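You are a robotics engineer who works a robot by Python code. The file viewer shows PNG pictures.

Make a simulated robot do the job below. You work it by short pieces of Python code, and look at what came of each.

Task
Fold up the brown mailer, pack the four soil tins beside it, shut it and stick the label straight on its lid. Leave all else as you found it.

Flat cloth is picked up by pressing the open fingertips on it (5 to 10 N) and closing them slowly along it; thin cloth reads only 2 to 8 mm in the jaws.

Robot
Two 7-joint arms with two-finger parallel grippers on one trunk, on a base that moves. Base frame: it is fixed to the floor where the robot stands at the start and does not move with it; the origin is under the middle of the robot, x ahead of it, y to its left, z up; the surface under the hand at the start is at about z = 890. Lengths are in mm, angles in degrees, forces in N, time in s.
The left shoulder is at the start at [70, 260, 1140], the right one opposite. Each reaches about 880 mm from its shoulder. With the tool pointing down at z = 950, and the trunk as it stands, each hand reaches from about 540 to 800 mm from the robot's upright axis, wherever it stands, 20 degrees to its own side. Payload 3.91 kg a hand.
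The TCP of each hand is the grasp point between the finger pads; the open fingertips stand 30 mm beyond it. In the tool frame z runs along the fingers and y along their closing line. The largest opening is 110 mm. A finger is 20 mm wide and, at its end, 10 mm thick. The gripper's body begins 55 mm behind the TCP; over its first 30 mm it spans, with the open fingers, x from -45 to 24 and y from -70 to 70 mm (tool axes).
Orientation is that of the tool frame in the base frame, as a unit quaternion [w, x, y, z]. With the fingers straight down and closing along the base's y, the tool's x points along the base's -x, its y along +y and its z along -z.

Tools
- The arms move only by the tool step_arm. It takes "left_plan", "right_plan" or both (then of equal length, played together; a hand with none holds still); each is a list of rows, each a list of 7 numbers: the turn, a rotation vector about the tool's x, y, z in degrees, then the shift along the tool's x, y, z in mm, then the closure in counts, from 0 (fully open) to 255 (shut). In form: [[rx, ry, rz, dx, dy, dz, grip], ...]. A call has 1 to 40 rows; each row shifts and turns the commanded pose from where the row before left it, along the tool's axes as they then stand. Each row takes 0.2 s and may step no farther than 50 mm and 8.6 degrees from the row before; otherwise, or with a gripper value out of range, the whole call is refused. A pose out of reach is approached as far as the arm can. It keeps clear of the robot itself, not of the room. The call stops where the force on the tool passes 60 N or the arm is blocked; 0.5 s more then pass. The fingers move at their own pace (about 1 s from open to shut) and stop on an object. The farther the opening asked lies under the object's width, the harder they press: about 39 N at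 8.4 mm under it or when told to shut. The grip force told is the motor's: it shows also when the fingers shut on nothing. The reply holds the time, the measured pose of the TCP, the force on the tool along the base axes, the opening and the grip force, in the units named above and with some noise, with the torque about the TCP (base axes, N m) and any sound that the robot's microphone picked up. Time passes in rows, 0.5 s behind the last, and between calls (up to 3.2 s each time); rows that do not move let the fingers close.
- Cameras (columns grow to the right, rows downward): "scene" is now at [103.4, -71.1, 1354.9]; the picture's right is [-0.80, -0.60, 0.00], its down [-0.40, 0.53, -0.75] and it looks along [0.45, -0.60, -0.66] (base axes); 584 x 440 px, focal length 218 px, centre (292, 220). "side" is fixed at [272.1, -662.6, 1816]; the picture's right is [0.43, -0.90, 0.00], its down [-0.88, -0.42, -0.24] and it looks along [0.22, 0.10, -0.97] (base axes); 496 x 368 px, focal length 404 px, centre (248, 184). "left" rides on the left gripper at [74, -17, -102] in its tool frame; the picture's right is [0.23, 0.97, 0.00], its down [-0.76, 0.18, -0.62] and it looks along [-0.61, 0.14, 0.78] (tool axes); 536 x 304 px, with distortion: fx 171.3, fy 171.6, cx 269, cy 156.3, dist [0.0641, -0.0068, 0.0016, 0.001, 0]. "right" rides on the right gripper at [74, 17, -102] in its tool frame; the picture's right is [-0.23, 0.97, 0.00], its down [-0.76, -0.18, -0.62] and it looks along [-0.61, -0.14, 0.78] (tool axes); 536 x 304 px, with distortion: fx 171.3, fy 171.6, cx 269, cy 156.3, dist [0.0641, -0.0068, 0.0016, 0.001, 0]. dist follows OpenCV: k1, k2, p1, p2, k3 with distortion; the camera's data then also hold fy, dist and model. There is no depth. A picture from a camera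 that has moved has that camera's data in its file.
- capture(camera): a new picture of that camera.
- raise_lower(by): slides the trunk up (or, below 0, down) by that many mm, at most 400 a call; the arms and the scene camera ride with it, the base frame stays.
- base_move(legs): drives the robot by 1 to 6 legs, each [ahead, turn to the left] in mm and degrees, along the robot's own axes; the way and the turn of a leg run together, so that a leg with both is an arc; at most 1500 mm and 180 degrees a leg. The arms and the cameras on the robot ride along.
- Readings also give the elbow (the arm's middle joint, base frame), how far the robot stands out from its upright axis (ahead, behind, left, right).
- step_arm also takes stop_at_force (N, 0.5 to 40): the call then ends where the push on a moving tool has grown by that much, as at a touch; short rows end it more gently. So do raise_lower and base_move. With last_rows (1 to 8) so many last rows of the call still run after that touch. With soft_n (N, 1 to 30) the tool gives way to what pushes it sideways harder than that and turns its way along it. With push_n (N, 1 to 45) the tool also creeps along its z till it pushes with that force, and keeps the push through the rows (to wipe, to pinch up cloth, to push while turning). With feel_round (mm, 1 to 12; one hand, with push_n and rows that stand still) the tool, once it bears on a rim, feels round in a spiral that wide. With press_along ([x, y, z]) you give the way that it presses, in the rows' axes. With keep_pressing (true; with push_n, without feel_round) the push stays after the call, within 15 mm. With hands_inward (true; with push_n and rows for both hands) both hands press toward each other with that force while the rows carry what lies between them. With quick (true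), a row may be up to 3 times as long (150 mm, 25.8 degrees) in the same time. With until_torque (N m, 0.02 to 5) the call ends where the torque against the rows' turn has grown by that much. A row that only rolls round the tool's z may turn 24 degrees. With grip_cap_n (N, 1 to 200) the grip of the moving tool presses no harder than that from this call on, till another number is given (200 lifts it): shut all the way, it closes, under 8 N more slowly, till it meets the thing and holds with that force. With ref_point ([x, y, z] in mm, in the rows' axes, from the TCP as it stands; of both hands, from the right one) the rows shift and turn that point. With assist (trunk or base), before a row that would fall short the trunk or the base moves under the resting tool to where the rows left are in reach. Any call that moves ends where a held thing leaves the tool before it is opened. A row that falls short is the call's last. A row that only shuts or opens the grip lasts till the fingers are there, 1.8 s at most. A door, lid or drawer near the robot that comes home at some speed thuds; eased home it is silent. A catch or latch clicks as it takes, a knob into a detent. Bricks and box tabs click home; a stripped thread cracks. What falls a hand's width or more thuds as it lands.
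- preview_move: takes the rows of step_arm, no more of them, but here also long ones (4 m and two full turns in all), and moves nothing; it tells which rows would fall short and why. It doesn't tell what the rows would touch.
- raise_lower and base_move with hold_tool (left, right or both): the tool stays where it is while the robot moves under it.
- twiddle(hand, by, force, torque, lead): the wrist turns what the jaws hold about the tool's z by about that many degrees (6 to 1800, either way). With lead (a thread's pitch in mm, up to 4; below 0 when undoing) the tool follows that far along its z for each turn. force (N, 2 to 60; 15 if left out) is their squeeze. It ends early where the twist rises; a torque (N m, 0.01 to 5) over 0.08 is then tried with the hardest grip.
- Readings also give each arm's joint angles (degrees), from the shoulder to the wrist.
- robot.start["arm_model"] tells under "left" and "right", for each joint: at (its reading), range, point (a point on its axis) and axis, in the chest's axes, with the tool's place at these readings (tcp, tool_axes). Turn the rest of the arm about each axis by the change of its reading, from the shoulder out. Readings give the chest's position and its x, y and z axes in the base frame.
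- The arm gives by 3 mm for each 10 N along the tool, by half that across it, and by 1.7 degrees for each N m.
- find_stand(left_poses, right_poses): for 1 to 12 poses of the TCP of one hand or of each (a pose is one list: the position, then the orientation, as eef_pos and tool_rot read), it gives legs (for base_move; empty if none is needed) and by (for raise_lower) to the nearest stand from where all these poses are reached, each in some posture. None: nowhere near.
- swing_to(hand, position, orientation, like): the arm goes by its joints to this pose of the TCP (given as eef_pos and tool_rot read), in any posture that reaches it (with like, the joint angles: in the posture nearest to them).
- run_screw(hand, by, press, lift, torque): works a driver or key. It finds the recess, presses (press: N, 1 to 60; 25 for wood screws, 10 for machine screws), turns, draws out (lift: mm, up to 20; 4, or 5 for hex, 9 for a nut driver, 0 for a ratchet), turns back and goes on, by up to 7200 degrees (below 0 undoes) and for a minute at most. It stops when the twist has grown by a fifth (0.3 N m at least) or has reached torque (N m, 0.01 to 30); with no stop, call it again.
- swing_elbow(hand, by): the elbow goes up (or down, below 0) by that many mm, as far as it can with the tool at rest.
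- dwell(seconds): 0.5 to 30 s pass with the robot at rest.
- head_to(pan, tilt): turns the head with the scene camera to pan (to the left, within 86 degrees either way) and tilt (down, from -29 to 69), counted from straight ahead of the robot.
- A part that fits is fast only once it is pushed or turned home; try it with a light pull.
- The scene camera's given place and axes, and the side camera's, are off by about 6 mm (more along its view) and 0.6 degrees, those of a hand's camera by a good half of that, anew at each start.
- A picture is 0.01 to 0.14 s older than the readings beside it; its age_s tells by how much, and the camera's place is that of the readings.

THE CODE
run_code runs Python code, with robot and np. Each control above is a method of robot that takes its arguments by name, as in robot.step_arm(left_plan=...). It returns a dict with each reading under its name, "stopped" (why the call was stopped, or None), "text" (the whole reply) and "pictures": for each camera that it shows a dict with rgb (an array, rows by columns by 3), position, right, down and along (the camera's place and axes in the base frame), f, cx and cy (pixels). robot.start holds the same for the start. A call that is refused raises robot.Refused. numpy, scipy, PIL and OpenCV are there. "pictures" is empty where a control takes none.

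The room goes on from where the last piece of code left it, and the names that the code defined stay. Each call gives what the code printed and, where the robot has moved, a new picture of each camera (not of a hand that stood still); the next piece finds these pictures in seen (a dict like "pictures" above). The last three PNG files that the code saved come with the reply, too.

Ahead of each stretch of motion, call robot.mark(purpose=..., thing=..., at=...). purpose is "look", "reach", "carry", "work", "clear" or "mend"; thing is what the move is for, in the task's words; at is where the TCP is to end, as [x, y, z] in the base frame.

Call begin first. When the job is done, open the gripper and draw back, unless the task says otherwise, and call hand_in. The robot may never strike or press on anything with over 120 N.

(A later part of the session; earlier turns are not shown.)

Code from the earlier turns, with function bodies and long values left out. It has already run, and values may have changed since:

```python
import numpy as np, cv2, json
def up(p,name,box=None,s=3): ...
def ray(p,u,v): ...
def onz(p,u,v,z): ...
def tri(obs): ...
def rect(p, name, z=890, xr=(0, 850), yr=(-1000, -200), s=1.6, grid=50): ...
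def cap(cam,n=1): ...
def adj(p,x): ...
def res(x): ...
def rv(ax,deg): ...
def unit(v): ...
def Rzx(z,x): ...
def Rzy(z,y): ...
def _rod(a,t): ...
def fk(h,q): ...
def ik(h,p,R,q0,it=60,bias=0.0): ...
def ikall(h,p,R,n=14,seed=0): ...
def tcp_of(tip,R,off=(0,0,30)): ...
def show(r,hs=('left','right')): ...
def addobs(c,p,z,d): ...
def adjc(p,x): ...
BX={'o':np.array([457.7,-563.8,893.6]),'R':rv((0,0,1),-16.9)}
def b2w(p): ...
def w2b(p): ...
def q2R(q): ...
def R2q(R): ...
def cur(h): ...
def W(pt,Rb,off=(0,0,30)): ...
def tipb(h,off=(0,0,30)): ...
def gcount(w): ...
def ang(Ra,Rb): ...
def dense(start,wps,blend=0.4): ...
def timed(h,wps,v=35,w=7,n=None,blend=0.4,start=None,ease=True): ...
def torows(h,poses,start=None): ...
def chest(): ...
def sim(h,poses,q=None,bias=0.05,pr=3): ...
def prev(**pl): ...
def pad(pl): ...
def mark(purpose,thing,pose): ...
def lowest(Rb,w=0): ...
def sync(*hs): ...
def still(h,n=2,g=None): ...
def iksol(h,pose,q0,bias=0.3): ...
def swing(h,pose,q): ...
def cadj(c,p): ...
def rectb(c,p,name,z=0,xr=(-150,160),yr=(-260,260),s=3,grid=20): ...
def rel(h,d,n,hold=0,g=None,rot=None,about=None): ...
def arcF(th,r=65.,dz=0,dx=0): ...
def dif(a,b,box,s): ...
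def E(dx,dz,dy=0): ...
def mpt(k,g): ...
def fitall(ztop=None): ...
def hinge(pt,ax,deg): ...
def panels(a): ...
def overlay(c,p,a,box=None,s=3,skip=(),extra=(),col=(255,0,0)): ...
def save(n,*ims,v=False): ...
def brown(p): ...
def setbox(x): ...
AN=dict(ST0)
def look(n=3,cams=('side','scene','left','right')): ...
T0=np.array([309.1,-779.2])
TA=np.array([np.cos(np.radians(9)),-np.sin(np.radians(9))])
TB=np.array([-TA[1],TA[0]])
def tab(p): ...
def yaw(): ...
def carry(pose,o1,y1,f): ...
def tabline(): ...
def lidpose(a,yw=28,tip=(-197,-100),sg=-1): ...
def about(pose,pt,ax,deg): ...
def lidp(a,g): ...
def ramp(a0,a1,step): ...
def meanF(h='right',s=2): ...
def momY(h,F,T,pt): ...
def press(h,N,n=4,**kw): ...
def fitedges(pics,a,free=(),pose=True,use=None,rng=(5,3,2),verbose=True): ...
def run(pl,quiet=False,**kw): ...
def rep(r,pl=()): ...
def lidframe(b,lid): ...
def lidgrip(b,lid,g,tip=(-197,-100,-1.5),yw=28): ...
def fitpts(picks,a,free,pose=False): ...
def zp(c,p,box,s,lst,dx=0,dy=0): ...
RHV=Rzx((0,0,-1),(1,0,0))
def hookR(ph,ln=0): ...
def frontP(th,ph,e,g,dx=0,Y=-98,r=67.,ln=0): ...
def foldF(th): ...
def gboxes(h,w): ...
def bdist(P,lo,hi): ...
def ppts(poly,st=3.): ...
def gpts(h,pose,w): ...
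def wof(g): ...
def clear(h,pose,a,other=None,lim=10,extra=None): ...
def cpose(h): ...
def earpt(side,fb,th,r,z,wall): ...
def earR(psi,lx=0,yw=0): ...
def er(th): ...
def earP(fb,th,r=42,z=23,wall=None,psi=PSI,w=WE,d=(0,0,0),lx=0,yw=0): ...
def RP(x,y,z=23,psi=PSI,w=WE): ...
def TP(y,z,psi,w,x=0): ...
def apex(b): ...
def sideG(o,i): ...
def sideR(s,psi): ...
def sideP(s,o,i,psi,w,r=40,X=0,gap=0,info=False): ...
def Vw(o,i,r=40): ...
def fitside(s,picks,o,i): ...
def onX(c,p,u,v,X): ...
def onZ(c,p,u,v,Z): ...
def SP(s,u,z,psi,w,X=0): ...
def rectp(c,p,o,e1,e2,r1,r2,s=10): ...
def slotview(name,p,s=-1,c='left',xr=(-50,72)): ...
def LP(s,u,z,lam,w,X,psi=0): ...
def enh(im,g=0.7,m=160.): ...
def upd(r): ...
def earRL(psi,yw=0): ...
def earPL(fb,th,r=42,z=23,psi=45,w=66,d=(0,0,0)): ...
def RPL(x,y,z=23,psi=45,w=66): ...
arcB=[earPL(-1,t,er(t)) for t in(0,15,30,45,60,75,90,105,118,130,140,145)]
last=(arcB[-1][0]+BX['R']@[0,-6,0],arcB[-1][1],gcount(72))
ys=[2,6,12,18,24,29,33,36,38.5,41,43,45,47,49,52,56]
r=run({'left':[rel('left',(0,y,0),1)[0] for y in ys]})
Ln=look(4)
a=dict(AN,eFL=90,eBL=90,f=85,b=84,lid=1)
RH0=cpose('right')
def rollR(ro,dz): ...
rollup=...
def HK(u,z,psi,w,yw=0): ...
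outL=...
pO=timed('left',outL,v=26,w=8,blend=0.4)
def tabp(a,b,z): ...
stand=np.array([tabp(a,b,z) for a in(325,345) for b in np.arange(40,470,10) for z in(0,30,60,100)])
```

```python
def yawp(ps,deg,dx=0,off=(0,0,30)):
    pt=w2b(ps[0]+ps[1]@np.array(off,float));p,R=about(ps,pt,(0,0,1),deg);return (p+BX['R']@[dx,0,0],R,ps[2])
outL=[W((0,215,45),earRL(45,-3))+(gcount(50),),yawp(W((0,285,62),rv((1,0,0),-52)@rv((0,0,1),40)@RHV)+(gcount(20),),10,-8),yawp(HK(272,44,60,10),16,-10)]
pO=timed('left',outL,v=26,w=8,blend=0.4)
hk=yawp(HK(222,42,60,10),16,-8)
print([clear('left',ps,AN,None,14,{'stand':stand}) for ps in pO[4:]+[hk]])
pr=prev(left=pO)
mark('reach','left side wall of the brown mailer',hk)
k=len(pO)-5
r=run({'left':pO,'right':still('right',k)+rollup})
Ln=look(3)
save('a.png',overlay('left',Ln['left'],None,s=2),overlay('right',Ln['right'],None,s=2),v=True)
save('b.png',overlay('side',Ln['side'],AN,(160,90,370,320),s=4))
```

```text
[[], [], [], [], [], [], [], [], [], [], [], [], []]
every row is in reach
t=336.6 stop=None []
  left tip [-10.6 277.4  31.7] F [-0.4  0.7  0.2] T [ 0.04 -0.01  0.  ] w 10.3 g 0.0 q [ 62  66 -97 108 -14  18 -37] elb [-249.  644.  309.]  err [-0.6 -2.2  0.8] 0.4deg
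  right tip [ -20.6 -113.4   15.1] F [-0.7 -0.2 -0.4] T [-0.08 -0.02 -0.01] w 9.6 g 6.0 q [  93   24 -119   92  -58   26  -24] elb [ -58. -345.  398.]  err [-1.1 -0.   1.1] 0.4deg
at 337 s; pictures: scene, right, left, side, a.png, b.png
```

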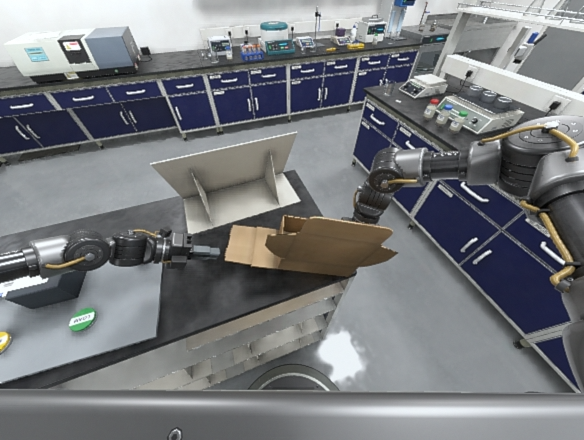

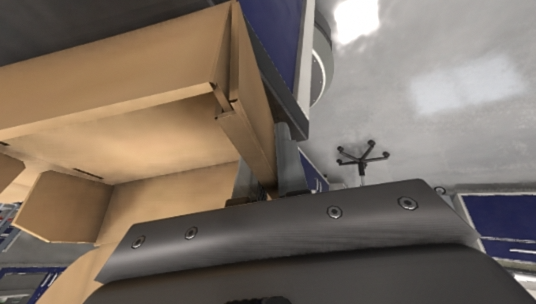

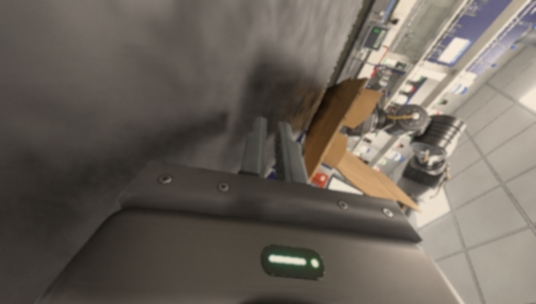

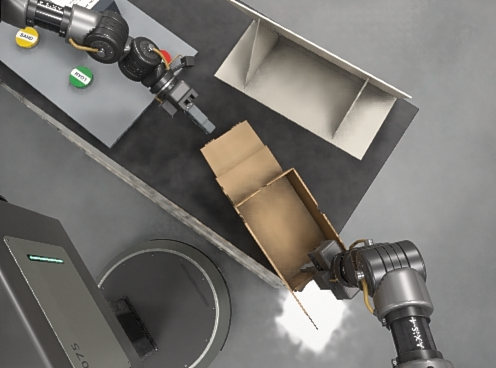

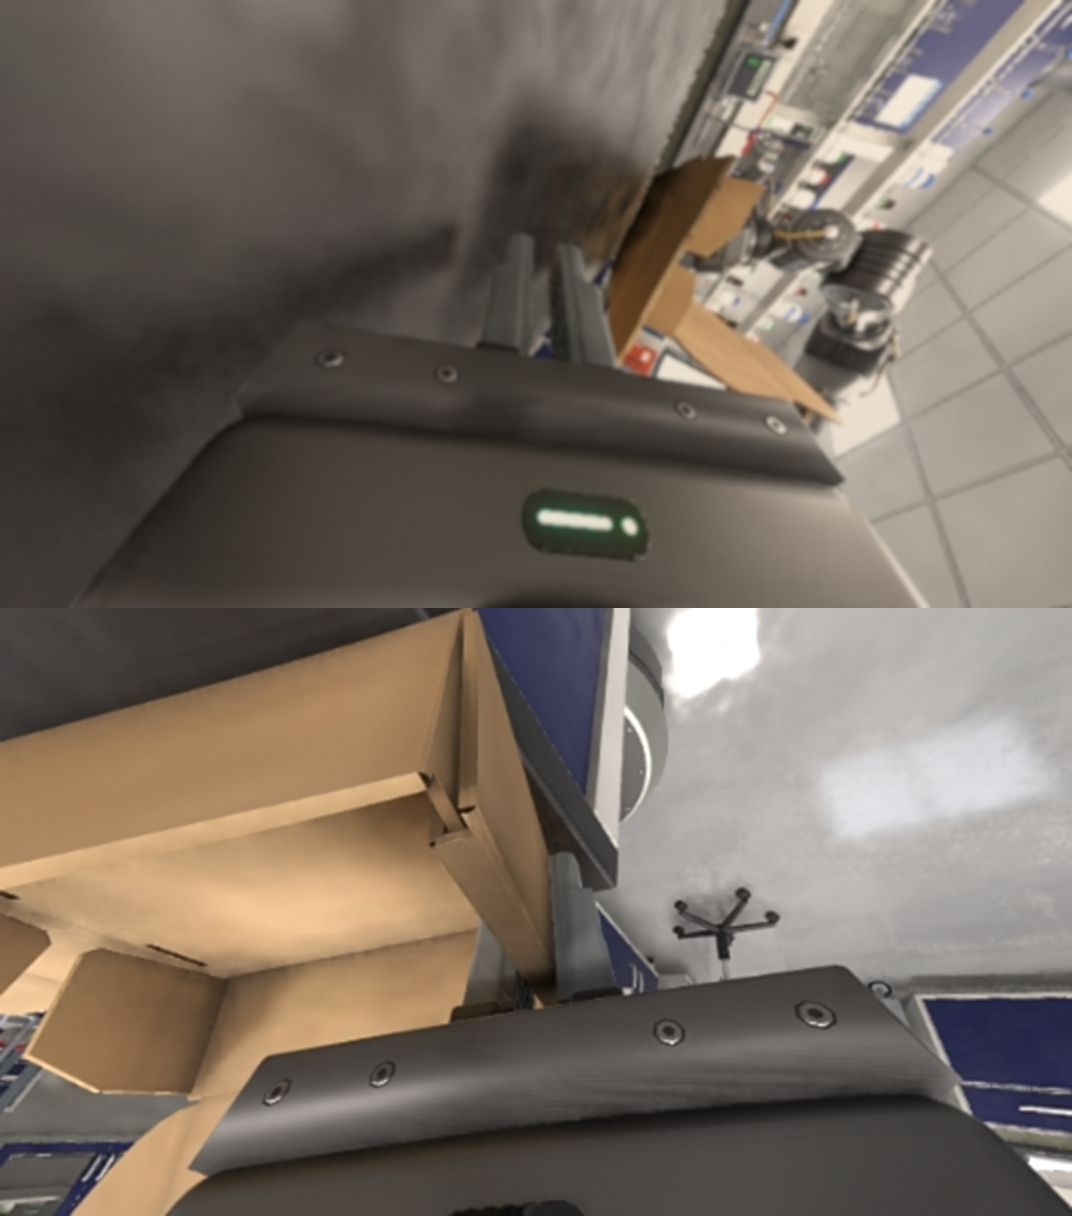

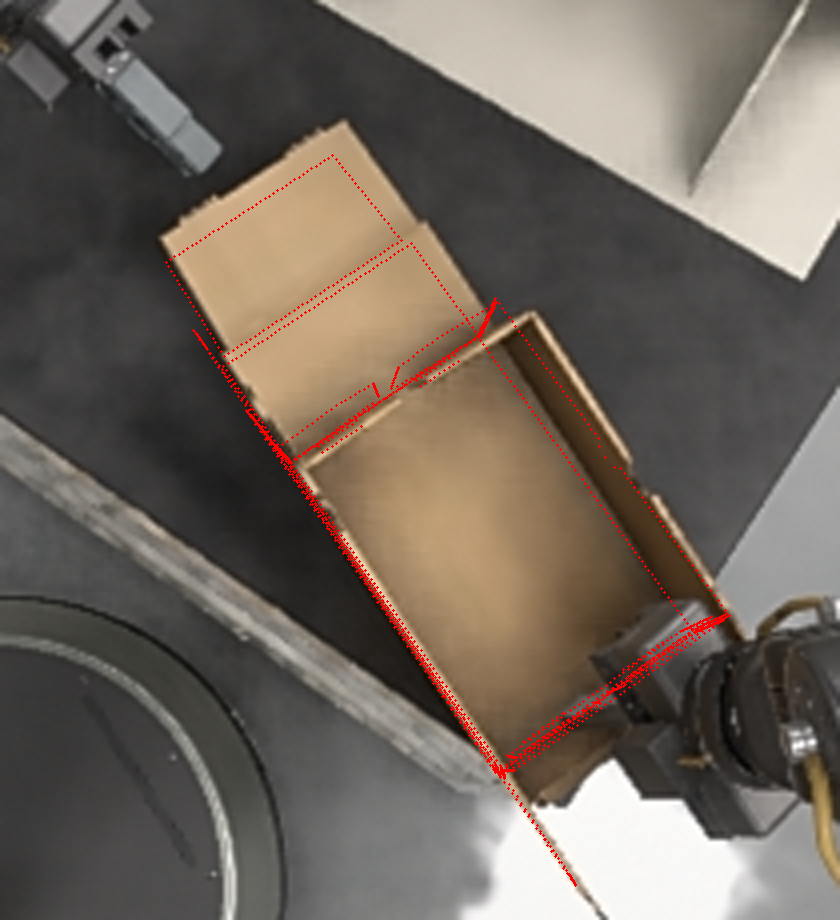

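```python
def trib(*obs):
    A=np.zeros((3,3));b=np.zeros(3)
    rs=[ray(cadj(c,p),u,v) for c,p,u,v in obs]
    for o,d in rs:M=np.eye(3)-np.outer(d,d);A+=M;b+=M@o
    P=np.linalg.solve(A,b);return w2b(P).round(1),[round(float(np.linalg.norm(np.cross(P-o,d))),1) for o,d in rs]
print(trib(('side',Ln['side'],160+345/4,90+120/4),('left',Ln['left'],731/2,158/2)))
print(trib(('side',Ln['side'],160+162/4,90+238/4),('scene',Ln['scene'],225,260)))
print(trib(('side',Ln['side'],160+345/4,90+120/4),('scene',Ln['scene'],234,226)))
```

```text
(array([ 59.7, 236.1,  80.4]), [1.2, 1.2])
(array([-62.2, 234.3,  83.8]), [0.4, 0.4])
(array([ 61.9, 235.9,  75.2]), [2.2, 2.2])
at 337 s; pictures: none, as the robot has not moved
```

```python
hk=yawp(HK(217,50,60,10),14,-6)
pin=timed('left',[hk],v=14)
back=rollup[::-1][1:]+[rollR(0,2)]
KFL=[(33,17,61,30,8),(47,23,61,52,4),(62,29,60,68,0),(77,36,56,70,0),(88,46,52,70,0)]
upL=[yawp(sideP(1,o,i,ps,w,38),yw,-0.4*yw) for o,i,ps,w,yw in KFL]
print([clear('left',ps,dict(AN,oL=k[0],iL=k[1]),cpose('right'),8,{'stand':stand}) for ps,k in zip(upL,KFL)])
mark('reach','left side wall of the brown mailer',hk)
r=run({'left':pin+[pin[-1]]*len(back),'right':still('right',len(pin)-1)+back})
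mark('work','left side wall of the brown mailer',upL[-1])
r=run({'left':timed('left',upL,v=12,blend=0.45)})
Ln=look(4)
a=dict(AN,oL=88,iL=46)
save('a.png',overlay('left',Ln['left'],a,s=2),overlay('right',Ln['right'],a,s=2),v=True)
save('b.png',overlay('side',Ln['side'],a,(160,90,370,320),s=4))
```

```text
[['iL/f+ 2'], ['iL/f+ 2'], ['iL/f+ 2'], ['iL/f+ 1'], ['iL/f+ 1']]
t=340.2 stop=None []
  left tip [ -7.7 222.5  36. ] F [ 0.2  1.1 -0.8] T [ 0.03 -0.01  0.01] w 10.1 g 0.0 q [ 64  60 -98 110 -14  11 -34] elb [-221.  624.  293.]  err [-2.  -2.1 -1. ] 0.6deg
  right tip [ -18.  -109.8   12. ] F [-1.3 -3.5  8.3] T [ 0.91  0.07 -0.15] w 11.6 g 15.0 q [  95   12 -122   87  -68   25  -16] elb [ -40. -263.  409.]  err [ 1.5 -0.2  4.2] 1.6deg
t=343.2 stop=None []
  left tip [ -0.2 101.1  72.8] F [-0.3  3.6 -0.2] T [-0.03 -0.03 -0.02] w 69.1 g 0.0 q [ 77  41 -98 108 -30   8 -26] elb [-116.  532.  320.]  err [-0.3 -1.3 -2.2] 0.5deg
  right tip [ -17.8 -109.7   11.9] F [ 0.4 -4.8  7.6] T [ 0.85  0.08 -0.05] w 11.6 g 15.5 q [  95   12 -122   87  -68   25  -16] elb [ -40. -263.  409.]
at 343 s; pictures: scene, right, left, side, a.png, b.png
```

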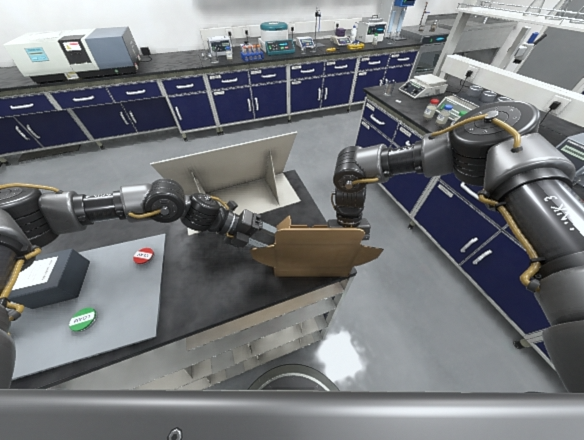

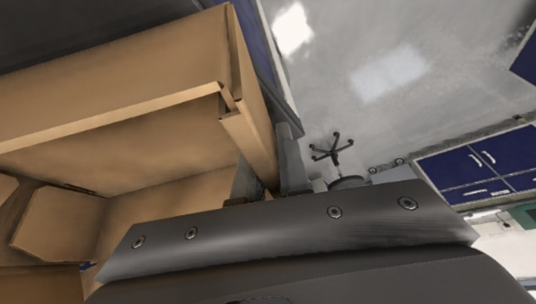

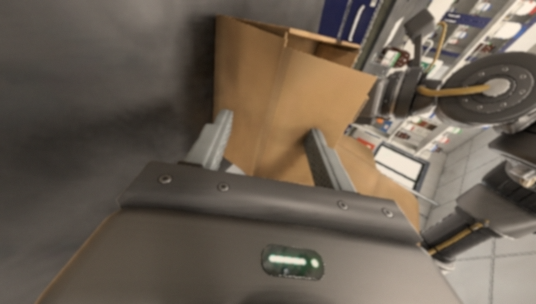

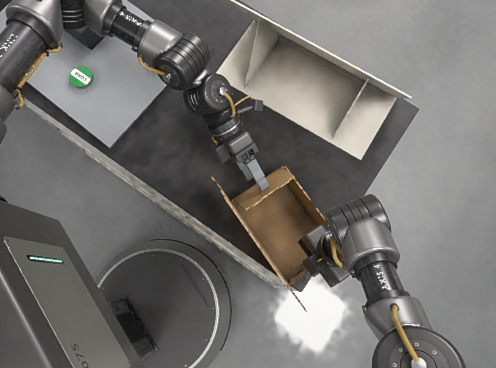

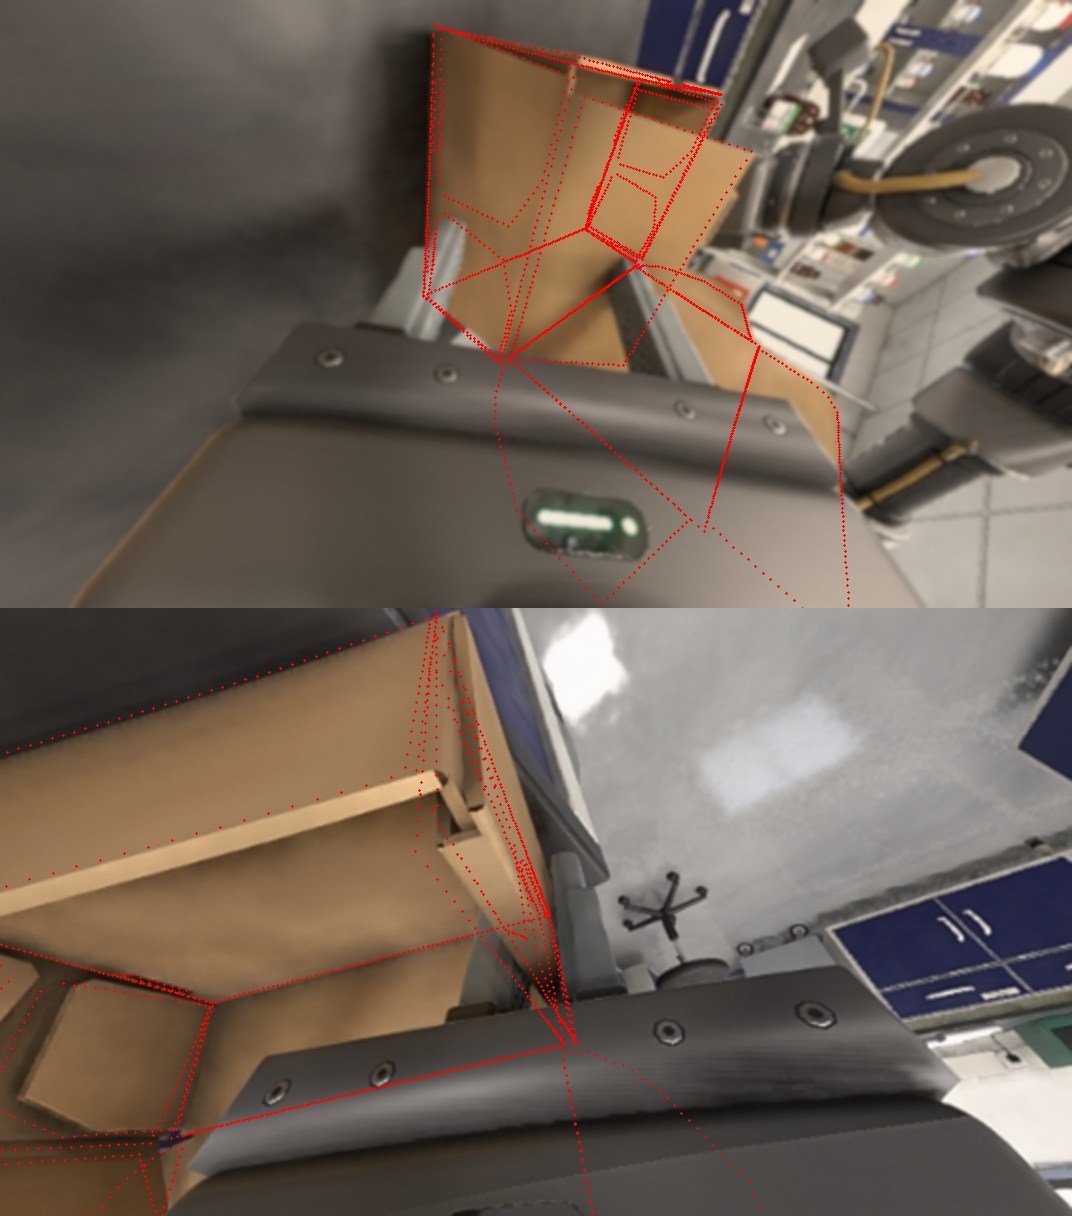

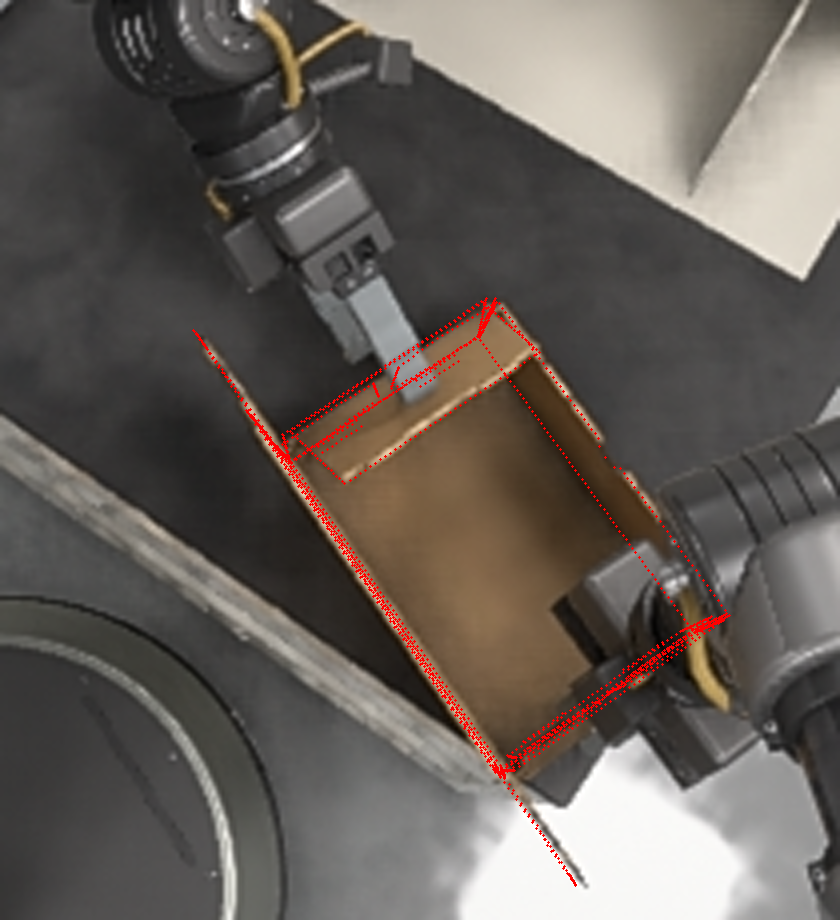

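```python
o2=BX['o']+BX['R']@[0,-1.6,0];setbox([o2[0],o2[1],yaw()])
def sideG(o,i):
    e=lambda t:np.array([np.cos(np.radians(t)),np.sin(np.radians(t))]);n=lambda t:np.array([np.sin(np.radians(t)),-np.cos(np.radians(t))])
    H=np.array([108.3,-1.5]);A=H+69.5*e(o);B=A+6.5*e(o+i/2)
    return H,A,B,e(o),n(o),e(o+i),n(o+i)
o,i=fitside(1,[('left',Ln['left'],'tip',60.7,753/2,153/2),('left',Ln['left'],'top',67.7,571/2,80/2),('side',Ln['side'],'tip',60.7,160+535/4,90+348/4),('side',Ln['side'],'tip',-60.7,160+343/4,90+478/4)],90,45)
H,A,B,do,no,di,ni=sideG(o,i)
t=tipb('left',(0,35,30));v=np.array([t[1],t[2]])-B;rr=v@di;print(t.round(1),'r',rr.round(1),'off',(v@ni).round(1))
RL=float(np.clip(rr+1,36,42))
KF3=[(90,64,51),(89,82,46),(89,98,40),(89.5,115,32),(90,135,22),(90,152,14),(90,164,8)]
gaps=[5,4,4,3,2,1.5,1]
KF3=[(o,i,ps,min(70,Vw(o,i,RL)+g)) for (o,i,ps),g in zip(KF3,gaps)]
for k in KF3:print(np.round(k,1),sideP(1,*k,r=RL,info=True))
ph2=timed('left',[sideP(1,*k,r=RL) for k in KF3],v=6,w=3,blend=0.45)
ph2=[(p+[0,0,1.5],R,g) for p,R,g in ph2]
pr=prev(left=ph2)
if 'every row' in pr['text']:
    mark('work','left side wall of the brown mailer',ph2[-1])
    r=run({'left':ph2+[ph2[-1]]*2},stop_at_force=14,grip_cap_n=18)
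    Ln=look(6,('left','right'))
    up(Ln['left'],'a.png',(170,0,400,200),4)
    up(enh(Ln['right']['rgb'][150:304,0:160]),'b.png',None,6)
```

```text
[90.  41.8] [ 0.9  0.  -0.7 -2.   0.9  0.3  0.1  0.8]
[  0.   81.3 100.5] r 36.1 off -0.7
[90 64 51 70] (0, array([ 0., 72., 91.]), np.float64(6.4368657679495955), np.float64(31.784248230968984))
[89.  82.  46.  68.4] (0, array([ 0., 69., 80.]), np.float64(6.117930151388605), np.float64(37.342428922102584))
[89.  98.  40.  61.4] (0, array([ 0., 68., 69.]), np.float64(4.396868551274281), np.float64(38.56347663379538))
[ 89.5 115.   32.   51.9] (0, array([ 0., 69., 58.]), np.float64(3.009978795193324), np.float64(38.425564179703805))
[ 90.  135.   22.   39.7] (0, array([ 0., 75., 45.]), np.float64(1.9787840255570597), np.float64(38.026612196707276))
[ 90.  152.   14.   28.9] (0, array([ 0., 83., 38.]), np.float64(1.455443589414001), np.float64(37.94439583899543))
[ 90.  164.    8.   20.8] (0, array([ 0., 90., 34.]), np.float64(0.9902680687415693), np.float64(37.720686096555994))
every row is in reach
t=347.6 stop=None []
  left tip [-0.4 99.8 34.5] F [0.3 0.1 2.1] T [-0.03 -0.05  0.  ] w 20.4 g 2.3 q [  92   12 -108  100  -64   -1   -2] elb [-34. 360. 401.]  err [-0.6 -0.7  0.8] 0.3deg
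  right tip [ -18.8 -107.9   12.1] F [ 1.1 -0.2  6.8] T [ 0.8   0.05 -0.04] w 12.2 g 14.4 q [  95   12 -122   87  -68   25  -16] elb [ -39. -260.  411.]
at 348 s; pictures: scene, left, side, a.png, b.png
```

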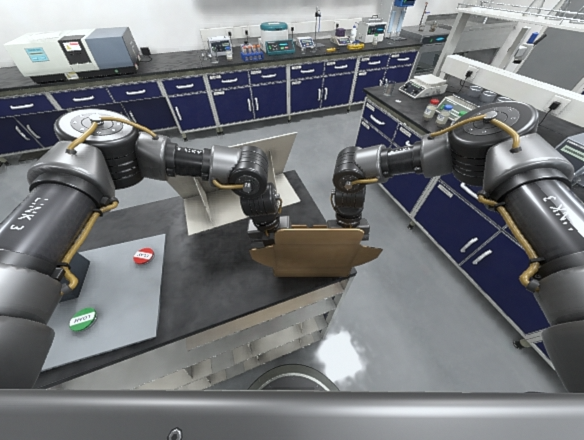

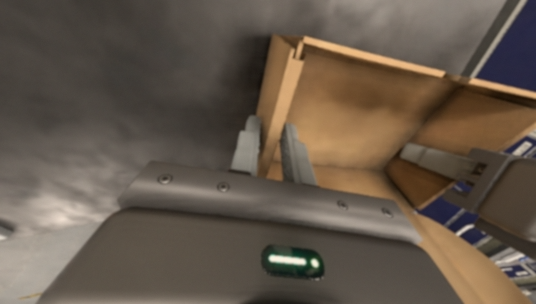

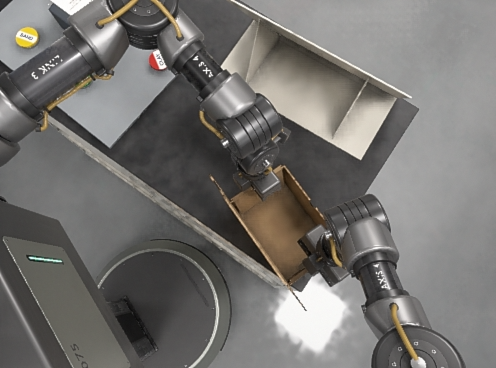

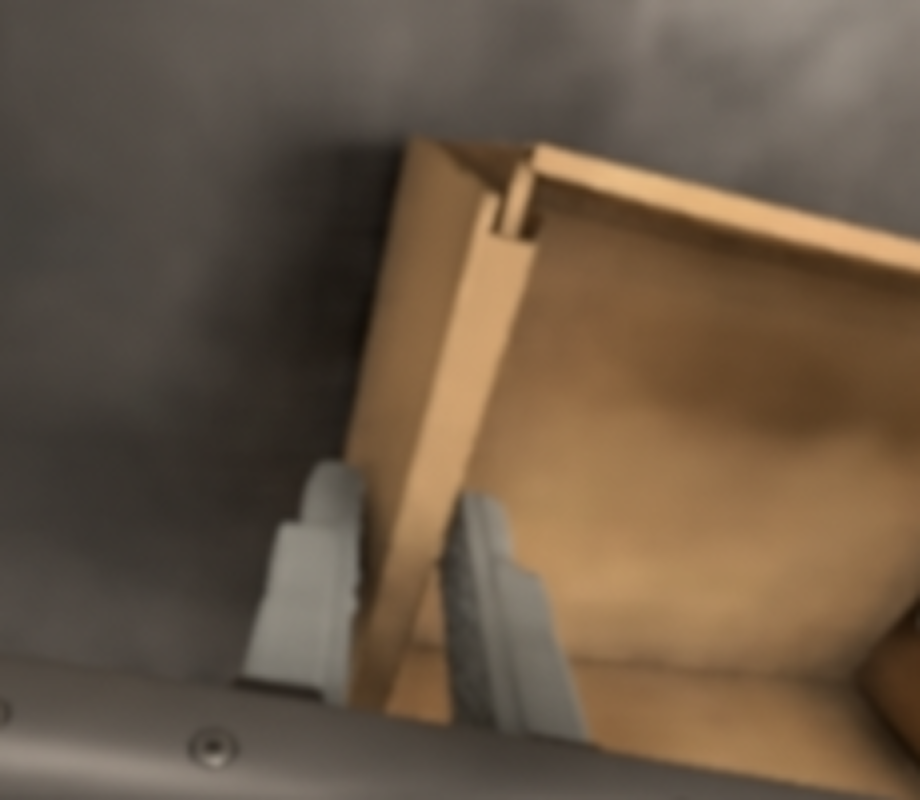

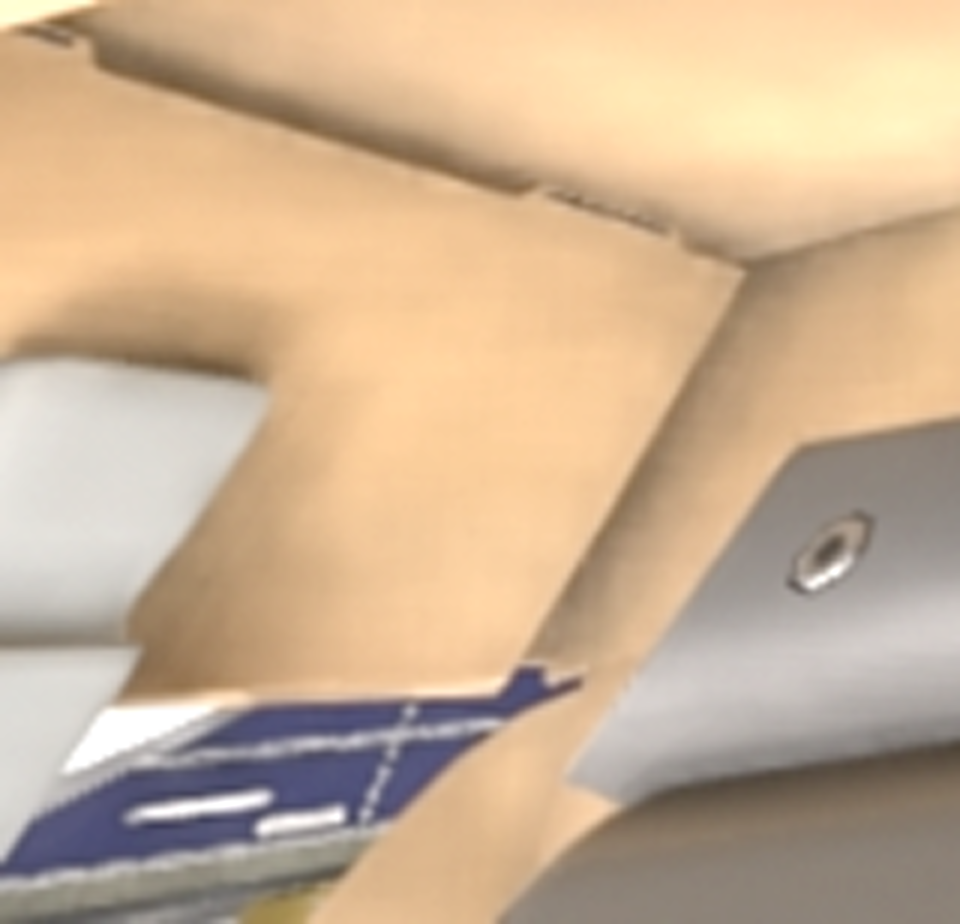

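```python
sq=[SP(1,u,z,ps,w) for u,z,ps,w in[(102,33,6,17),(104,32.3,3,14),(106,31.5,0,12),(107.5,30.5,-3,9),(108,29.5,-3.5,9)]]
sq+=[sq[-1]]*4
pr=prev(left=sq)
if 'every row' in pr['text']:
    mark('work','left side wall of the brown mailer',sq[-1])
    r=run({'left':sq},stop_at_force=18)
    Ln=look(6,('left','right'))
    up(Ln['left'],'a.png',(170,0,400,200),4)
    up(enh(Ln['right']['rgb'][130:284,0:160]),'b.png',None,6)
```

```text
every row is in reach
t=349.6 stop=None []
  left tip [ -0.2 101.3  36.2] F [ 0.5 -6.4 14.2] T [-0.97  0.06 -0.02] w 18.8 g 18.7 q [  97    4 -114   97  -67    4    2] elb [-40. 309. 426.]  err [-0.3 -5.6  6.8] 2.1deg
  right tip [ -18.8 -107.8   12.1] F [3.8 1.  4.9] T [ 0.83  0.06 -0.09] w 12.1 g 14.4 q [  95   12 -122   87  -68   25  -16] elb [ -40. -257.  408.]
at 350 s; pictures: scene, left, side, a.png, b.png
```

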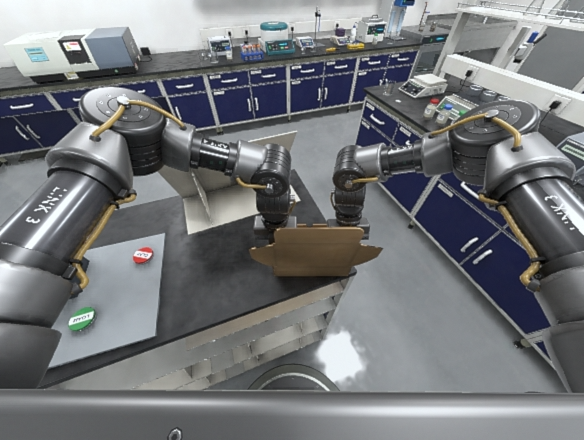

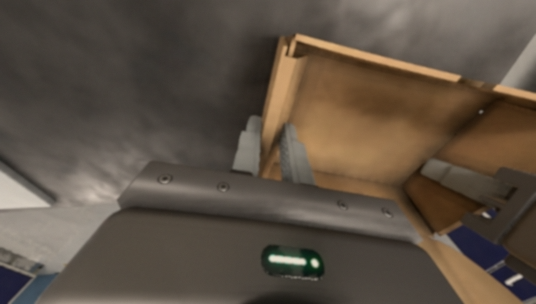

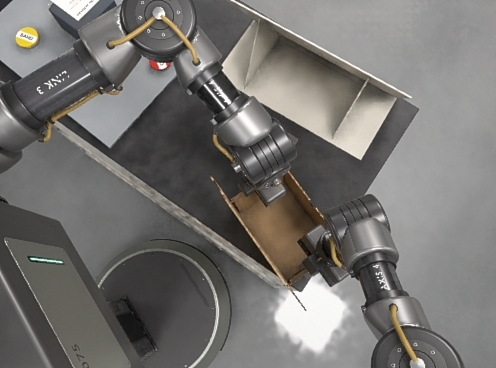

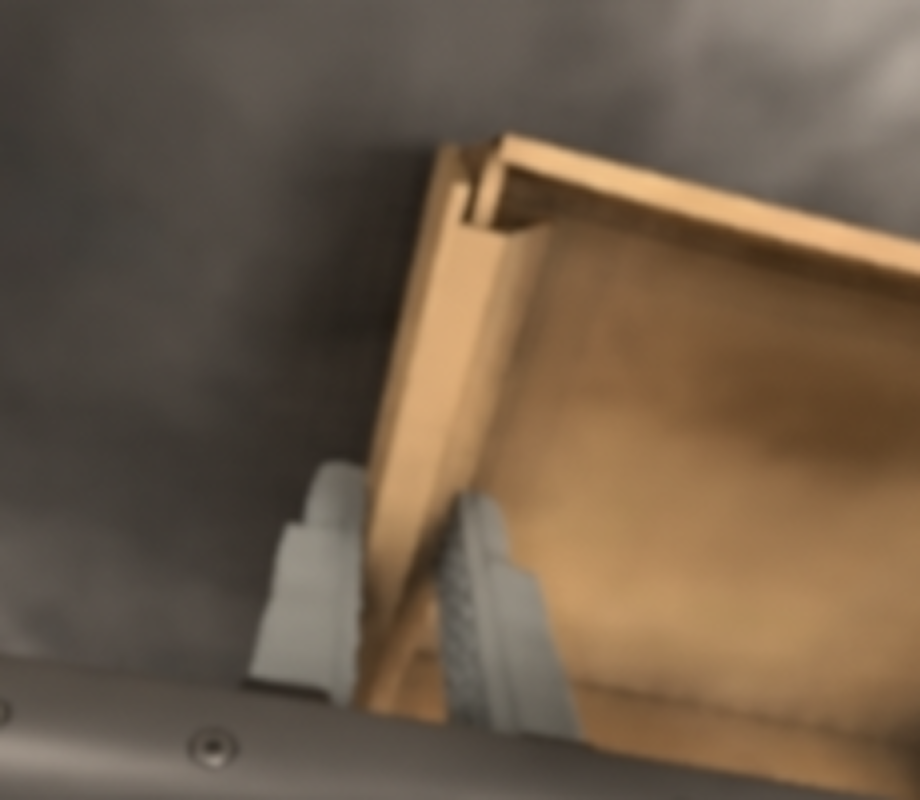

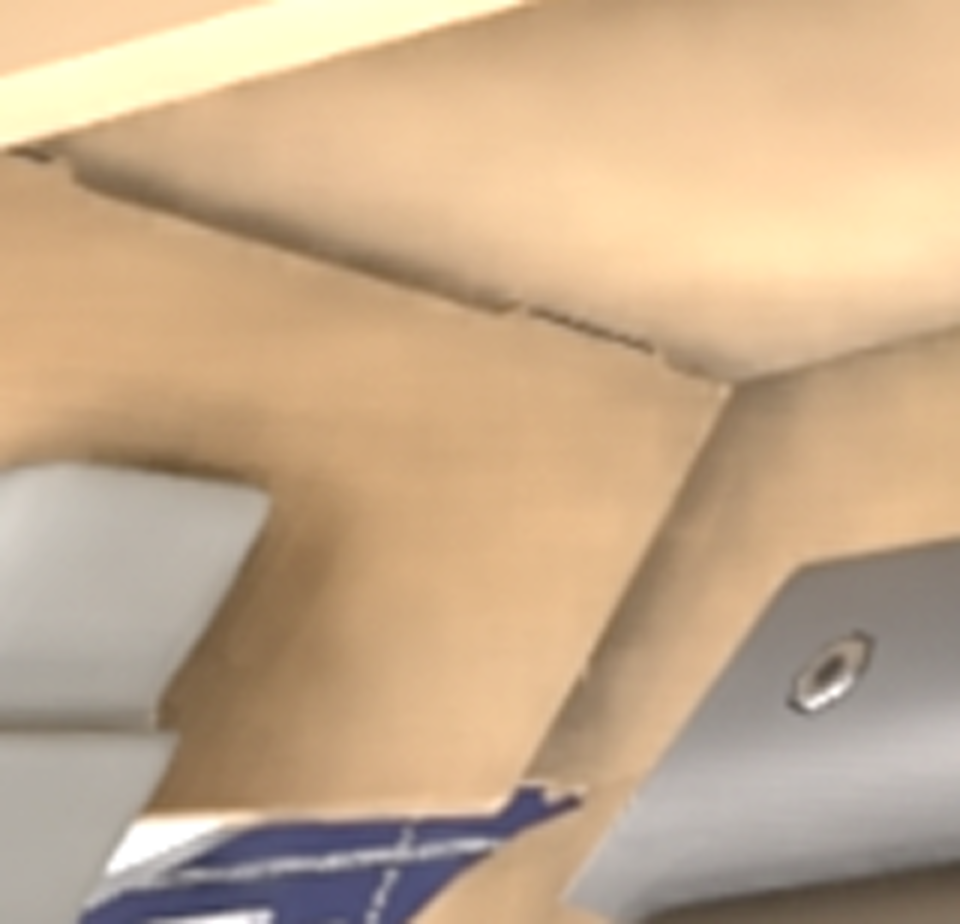

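```python
sq=[SP(1,u,z,-3.2,9) for u,z in[(107.8,31.5),(107.6,33),(107.5,34.5),(107.5,35.5),(107.5,36.5)]]
sq+=[sq[-1]]*4
r=run({'left':sq})
Ln=look(6,('left','right'))
up(Ln['left'],'a.png',(170,0,400,200),4)
up(enh(Ln['right']['rgb'][130:284,0:160]),'b.png',None,6)
```

```text
t=351.5 stop=None []
  left tip [ -0.7 102.9  36.4] F [-0.5 -5.4 -2.4] T [-0.69 -0.07  0.02] w 18.1 g 15.4 q [  97    4 -114   97  -68    5    3] elb [-37. 309. 425.]  err [-0.8 -3.9 -0. ] 1.2deg
  right tip [ -18.5 -104.5   11.6] F [0.6 4.  6.5] T [ 0.81  0.03 -0.08] w 12.1 g 14.6 q [  95   12 -122   87  -68   25  -16] elb [ -40. -257.  408.]
at 352 s; pictures: scene, side, a.png, b.png
```

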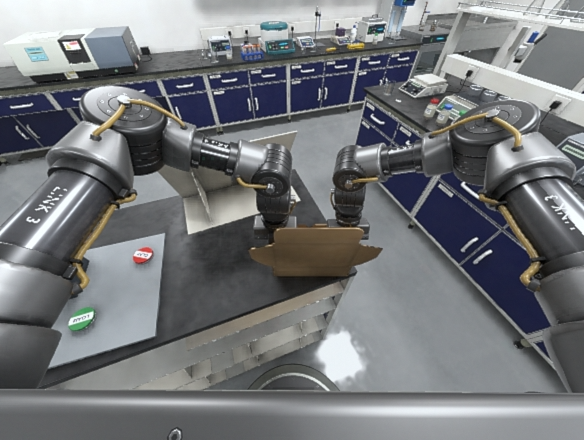

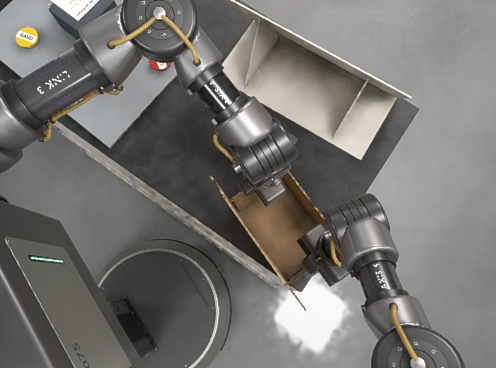

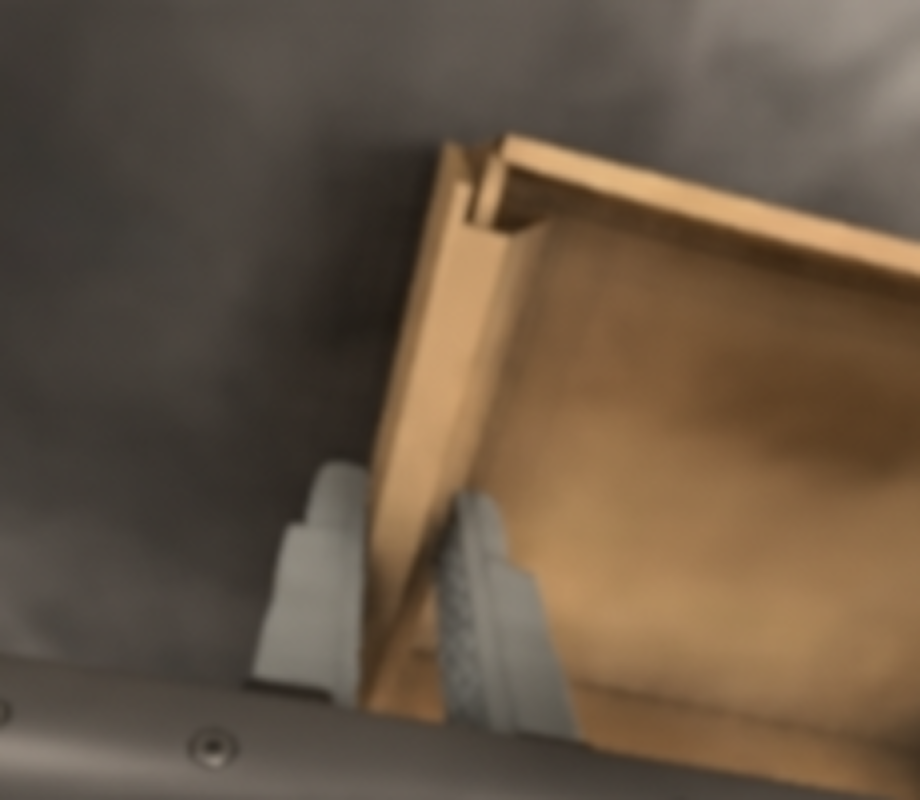

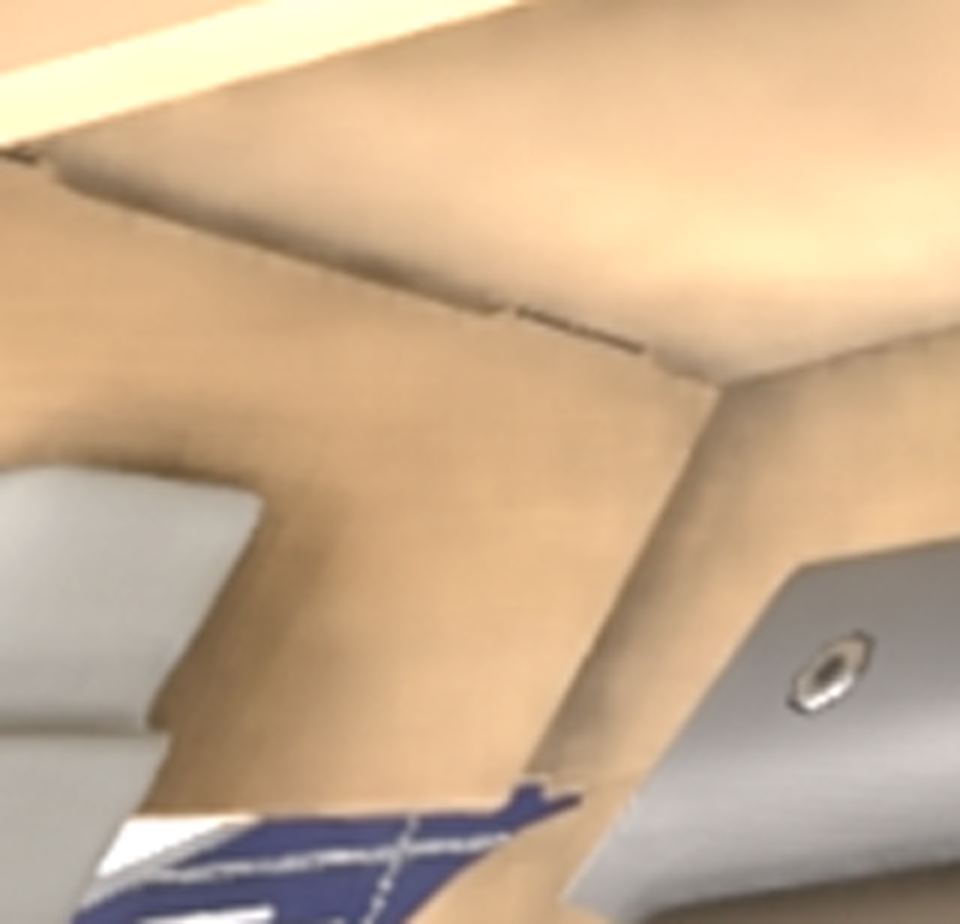

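```python
lo=[SP(1,u,z,-3,w) for u,z,w in[(105,36.5,16),(103,36.5,22),(101.5,36,27),(100.5,31,30),(100,24,31),(100,17,31),(100,13,31),(100,13,31)]]
r=run({'left':lo})
Ln=look(4,('left','right'));im0=enh(Ln['right']['rgb'][130:230,0:160])
sq=[SP(1,u,z,-3.5,w) for u,z,w in[(101.5,13,26),(103,13.3,21),(104.5,13.6,16),(106,13.8,12),(107.3,13.8,8),(107.8,13.5,7)]]
sq+=[sq[-1]]*4
r=run({'left':sq},stop_at_force=20,grip_cap_n=32)
Ln=look(6,('left','right'))
up(Ln['left'],'a.png',(170,0,400,200),4)
up(np.vstack([im0,enh(Ln['right']['rgb'][130:230,0:160])]),'b.png',None,6)
```

```text
t=353.5 stop=None []
  left tip [-0.5 97.7 14.4] F [-1.4  0.6  1.9] T [-0.05  0.01 -0.02] w 30.6 g 0.6 q [  95    1 -116   93  -67    4    2] elb [-32. 291. 410.]  err [-0.3 -2.3  1.4] 0.5deg
  right tip [ -18.5 -104.7   11.5] F [0.2 2.3 5.8] T [ 0.87  0.03 -0.08] w 12.1 g 14.3 q [  95   12 -122   87  -68   25  -16] elb [ -42. -259.  408.] 
t=356.1 stop=None []
  left tip [ -0.4 104.8  15.4] F [ 1.8 -0.6  2.9] T [-0.81  0.01  0.01] w 10.0 g 16.7 q [  95    3 -116   95  -67    3    1] elb [-34. 302. 410.]  err [-0.3 -2.3  2. ] 1.3deg
  right tip [ -18.8 -106.9   11.1] F [ 1.9 -1.   7.2] T [ 0.85 -0.02 -0.09] w 12.2 g 14.4 q [  95   12 -122   87  -68   25  -16] elb [ -42. -259.  408.]
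at 356 s; pictures: scene, left, side, a.png, b.png
```

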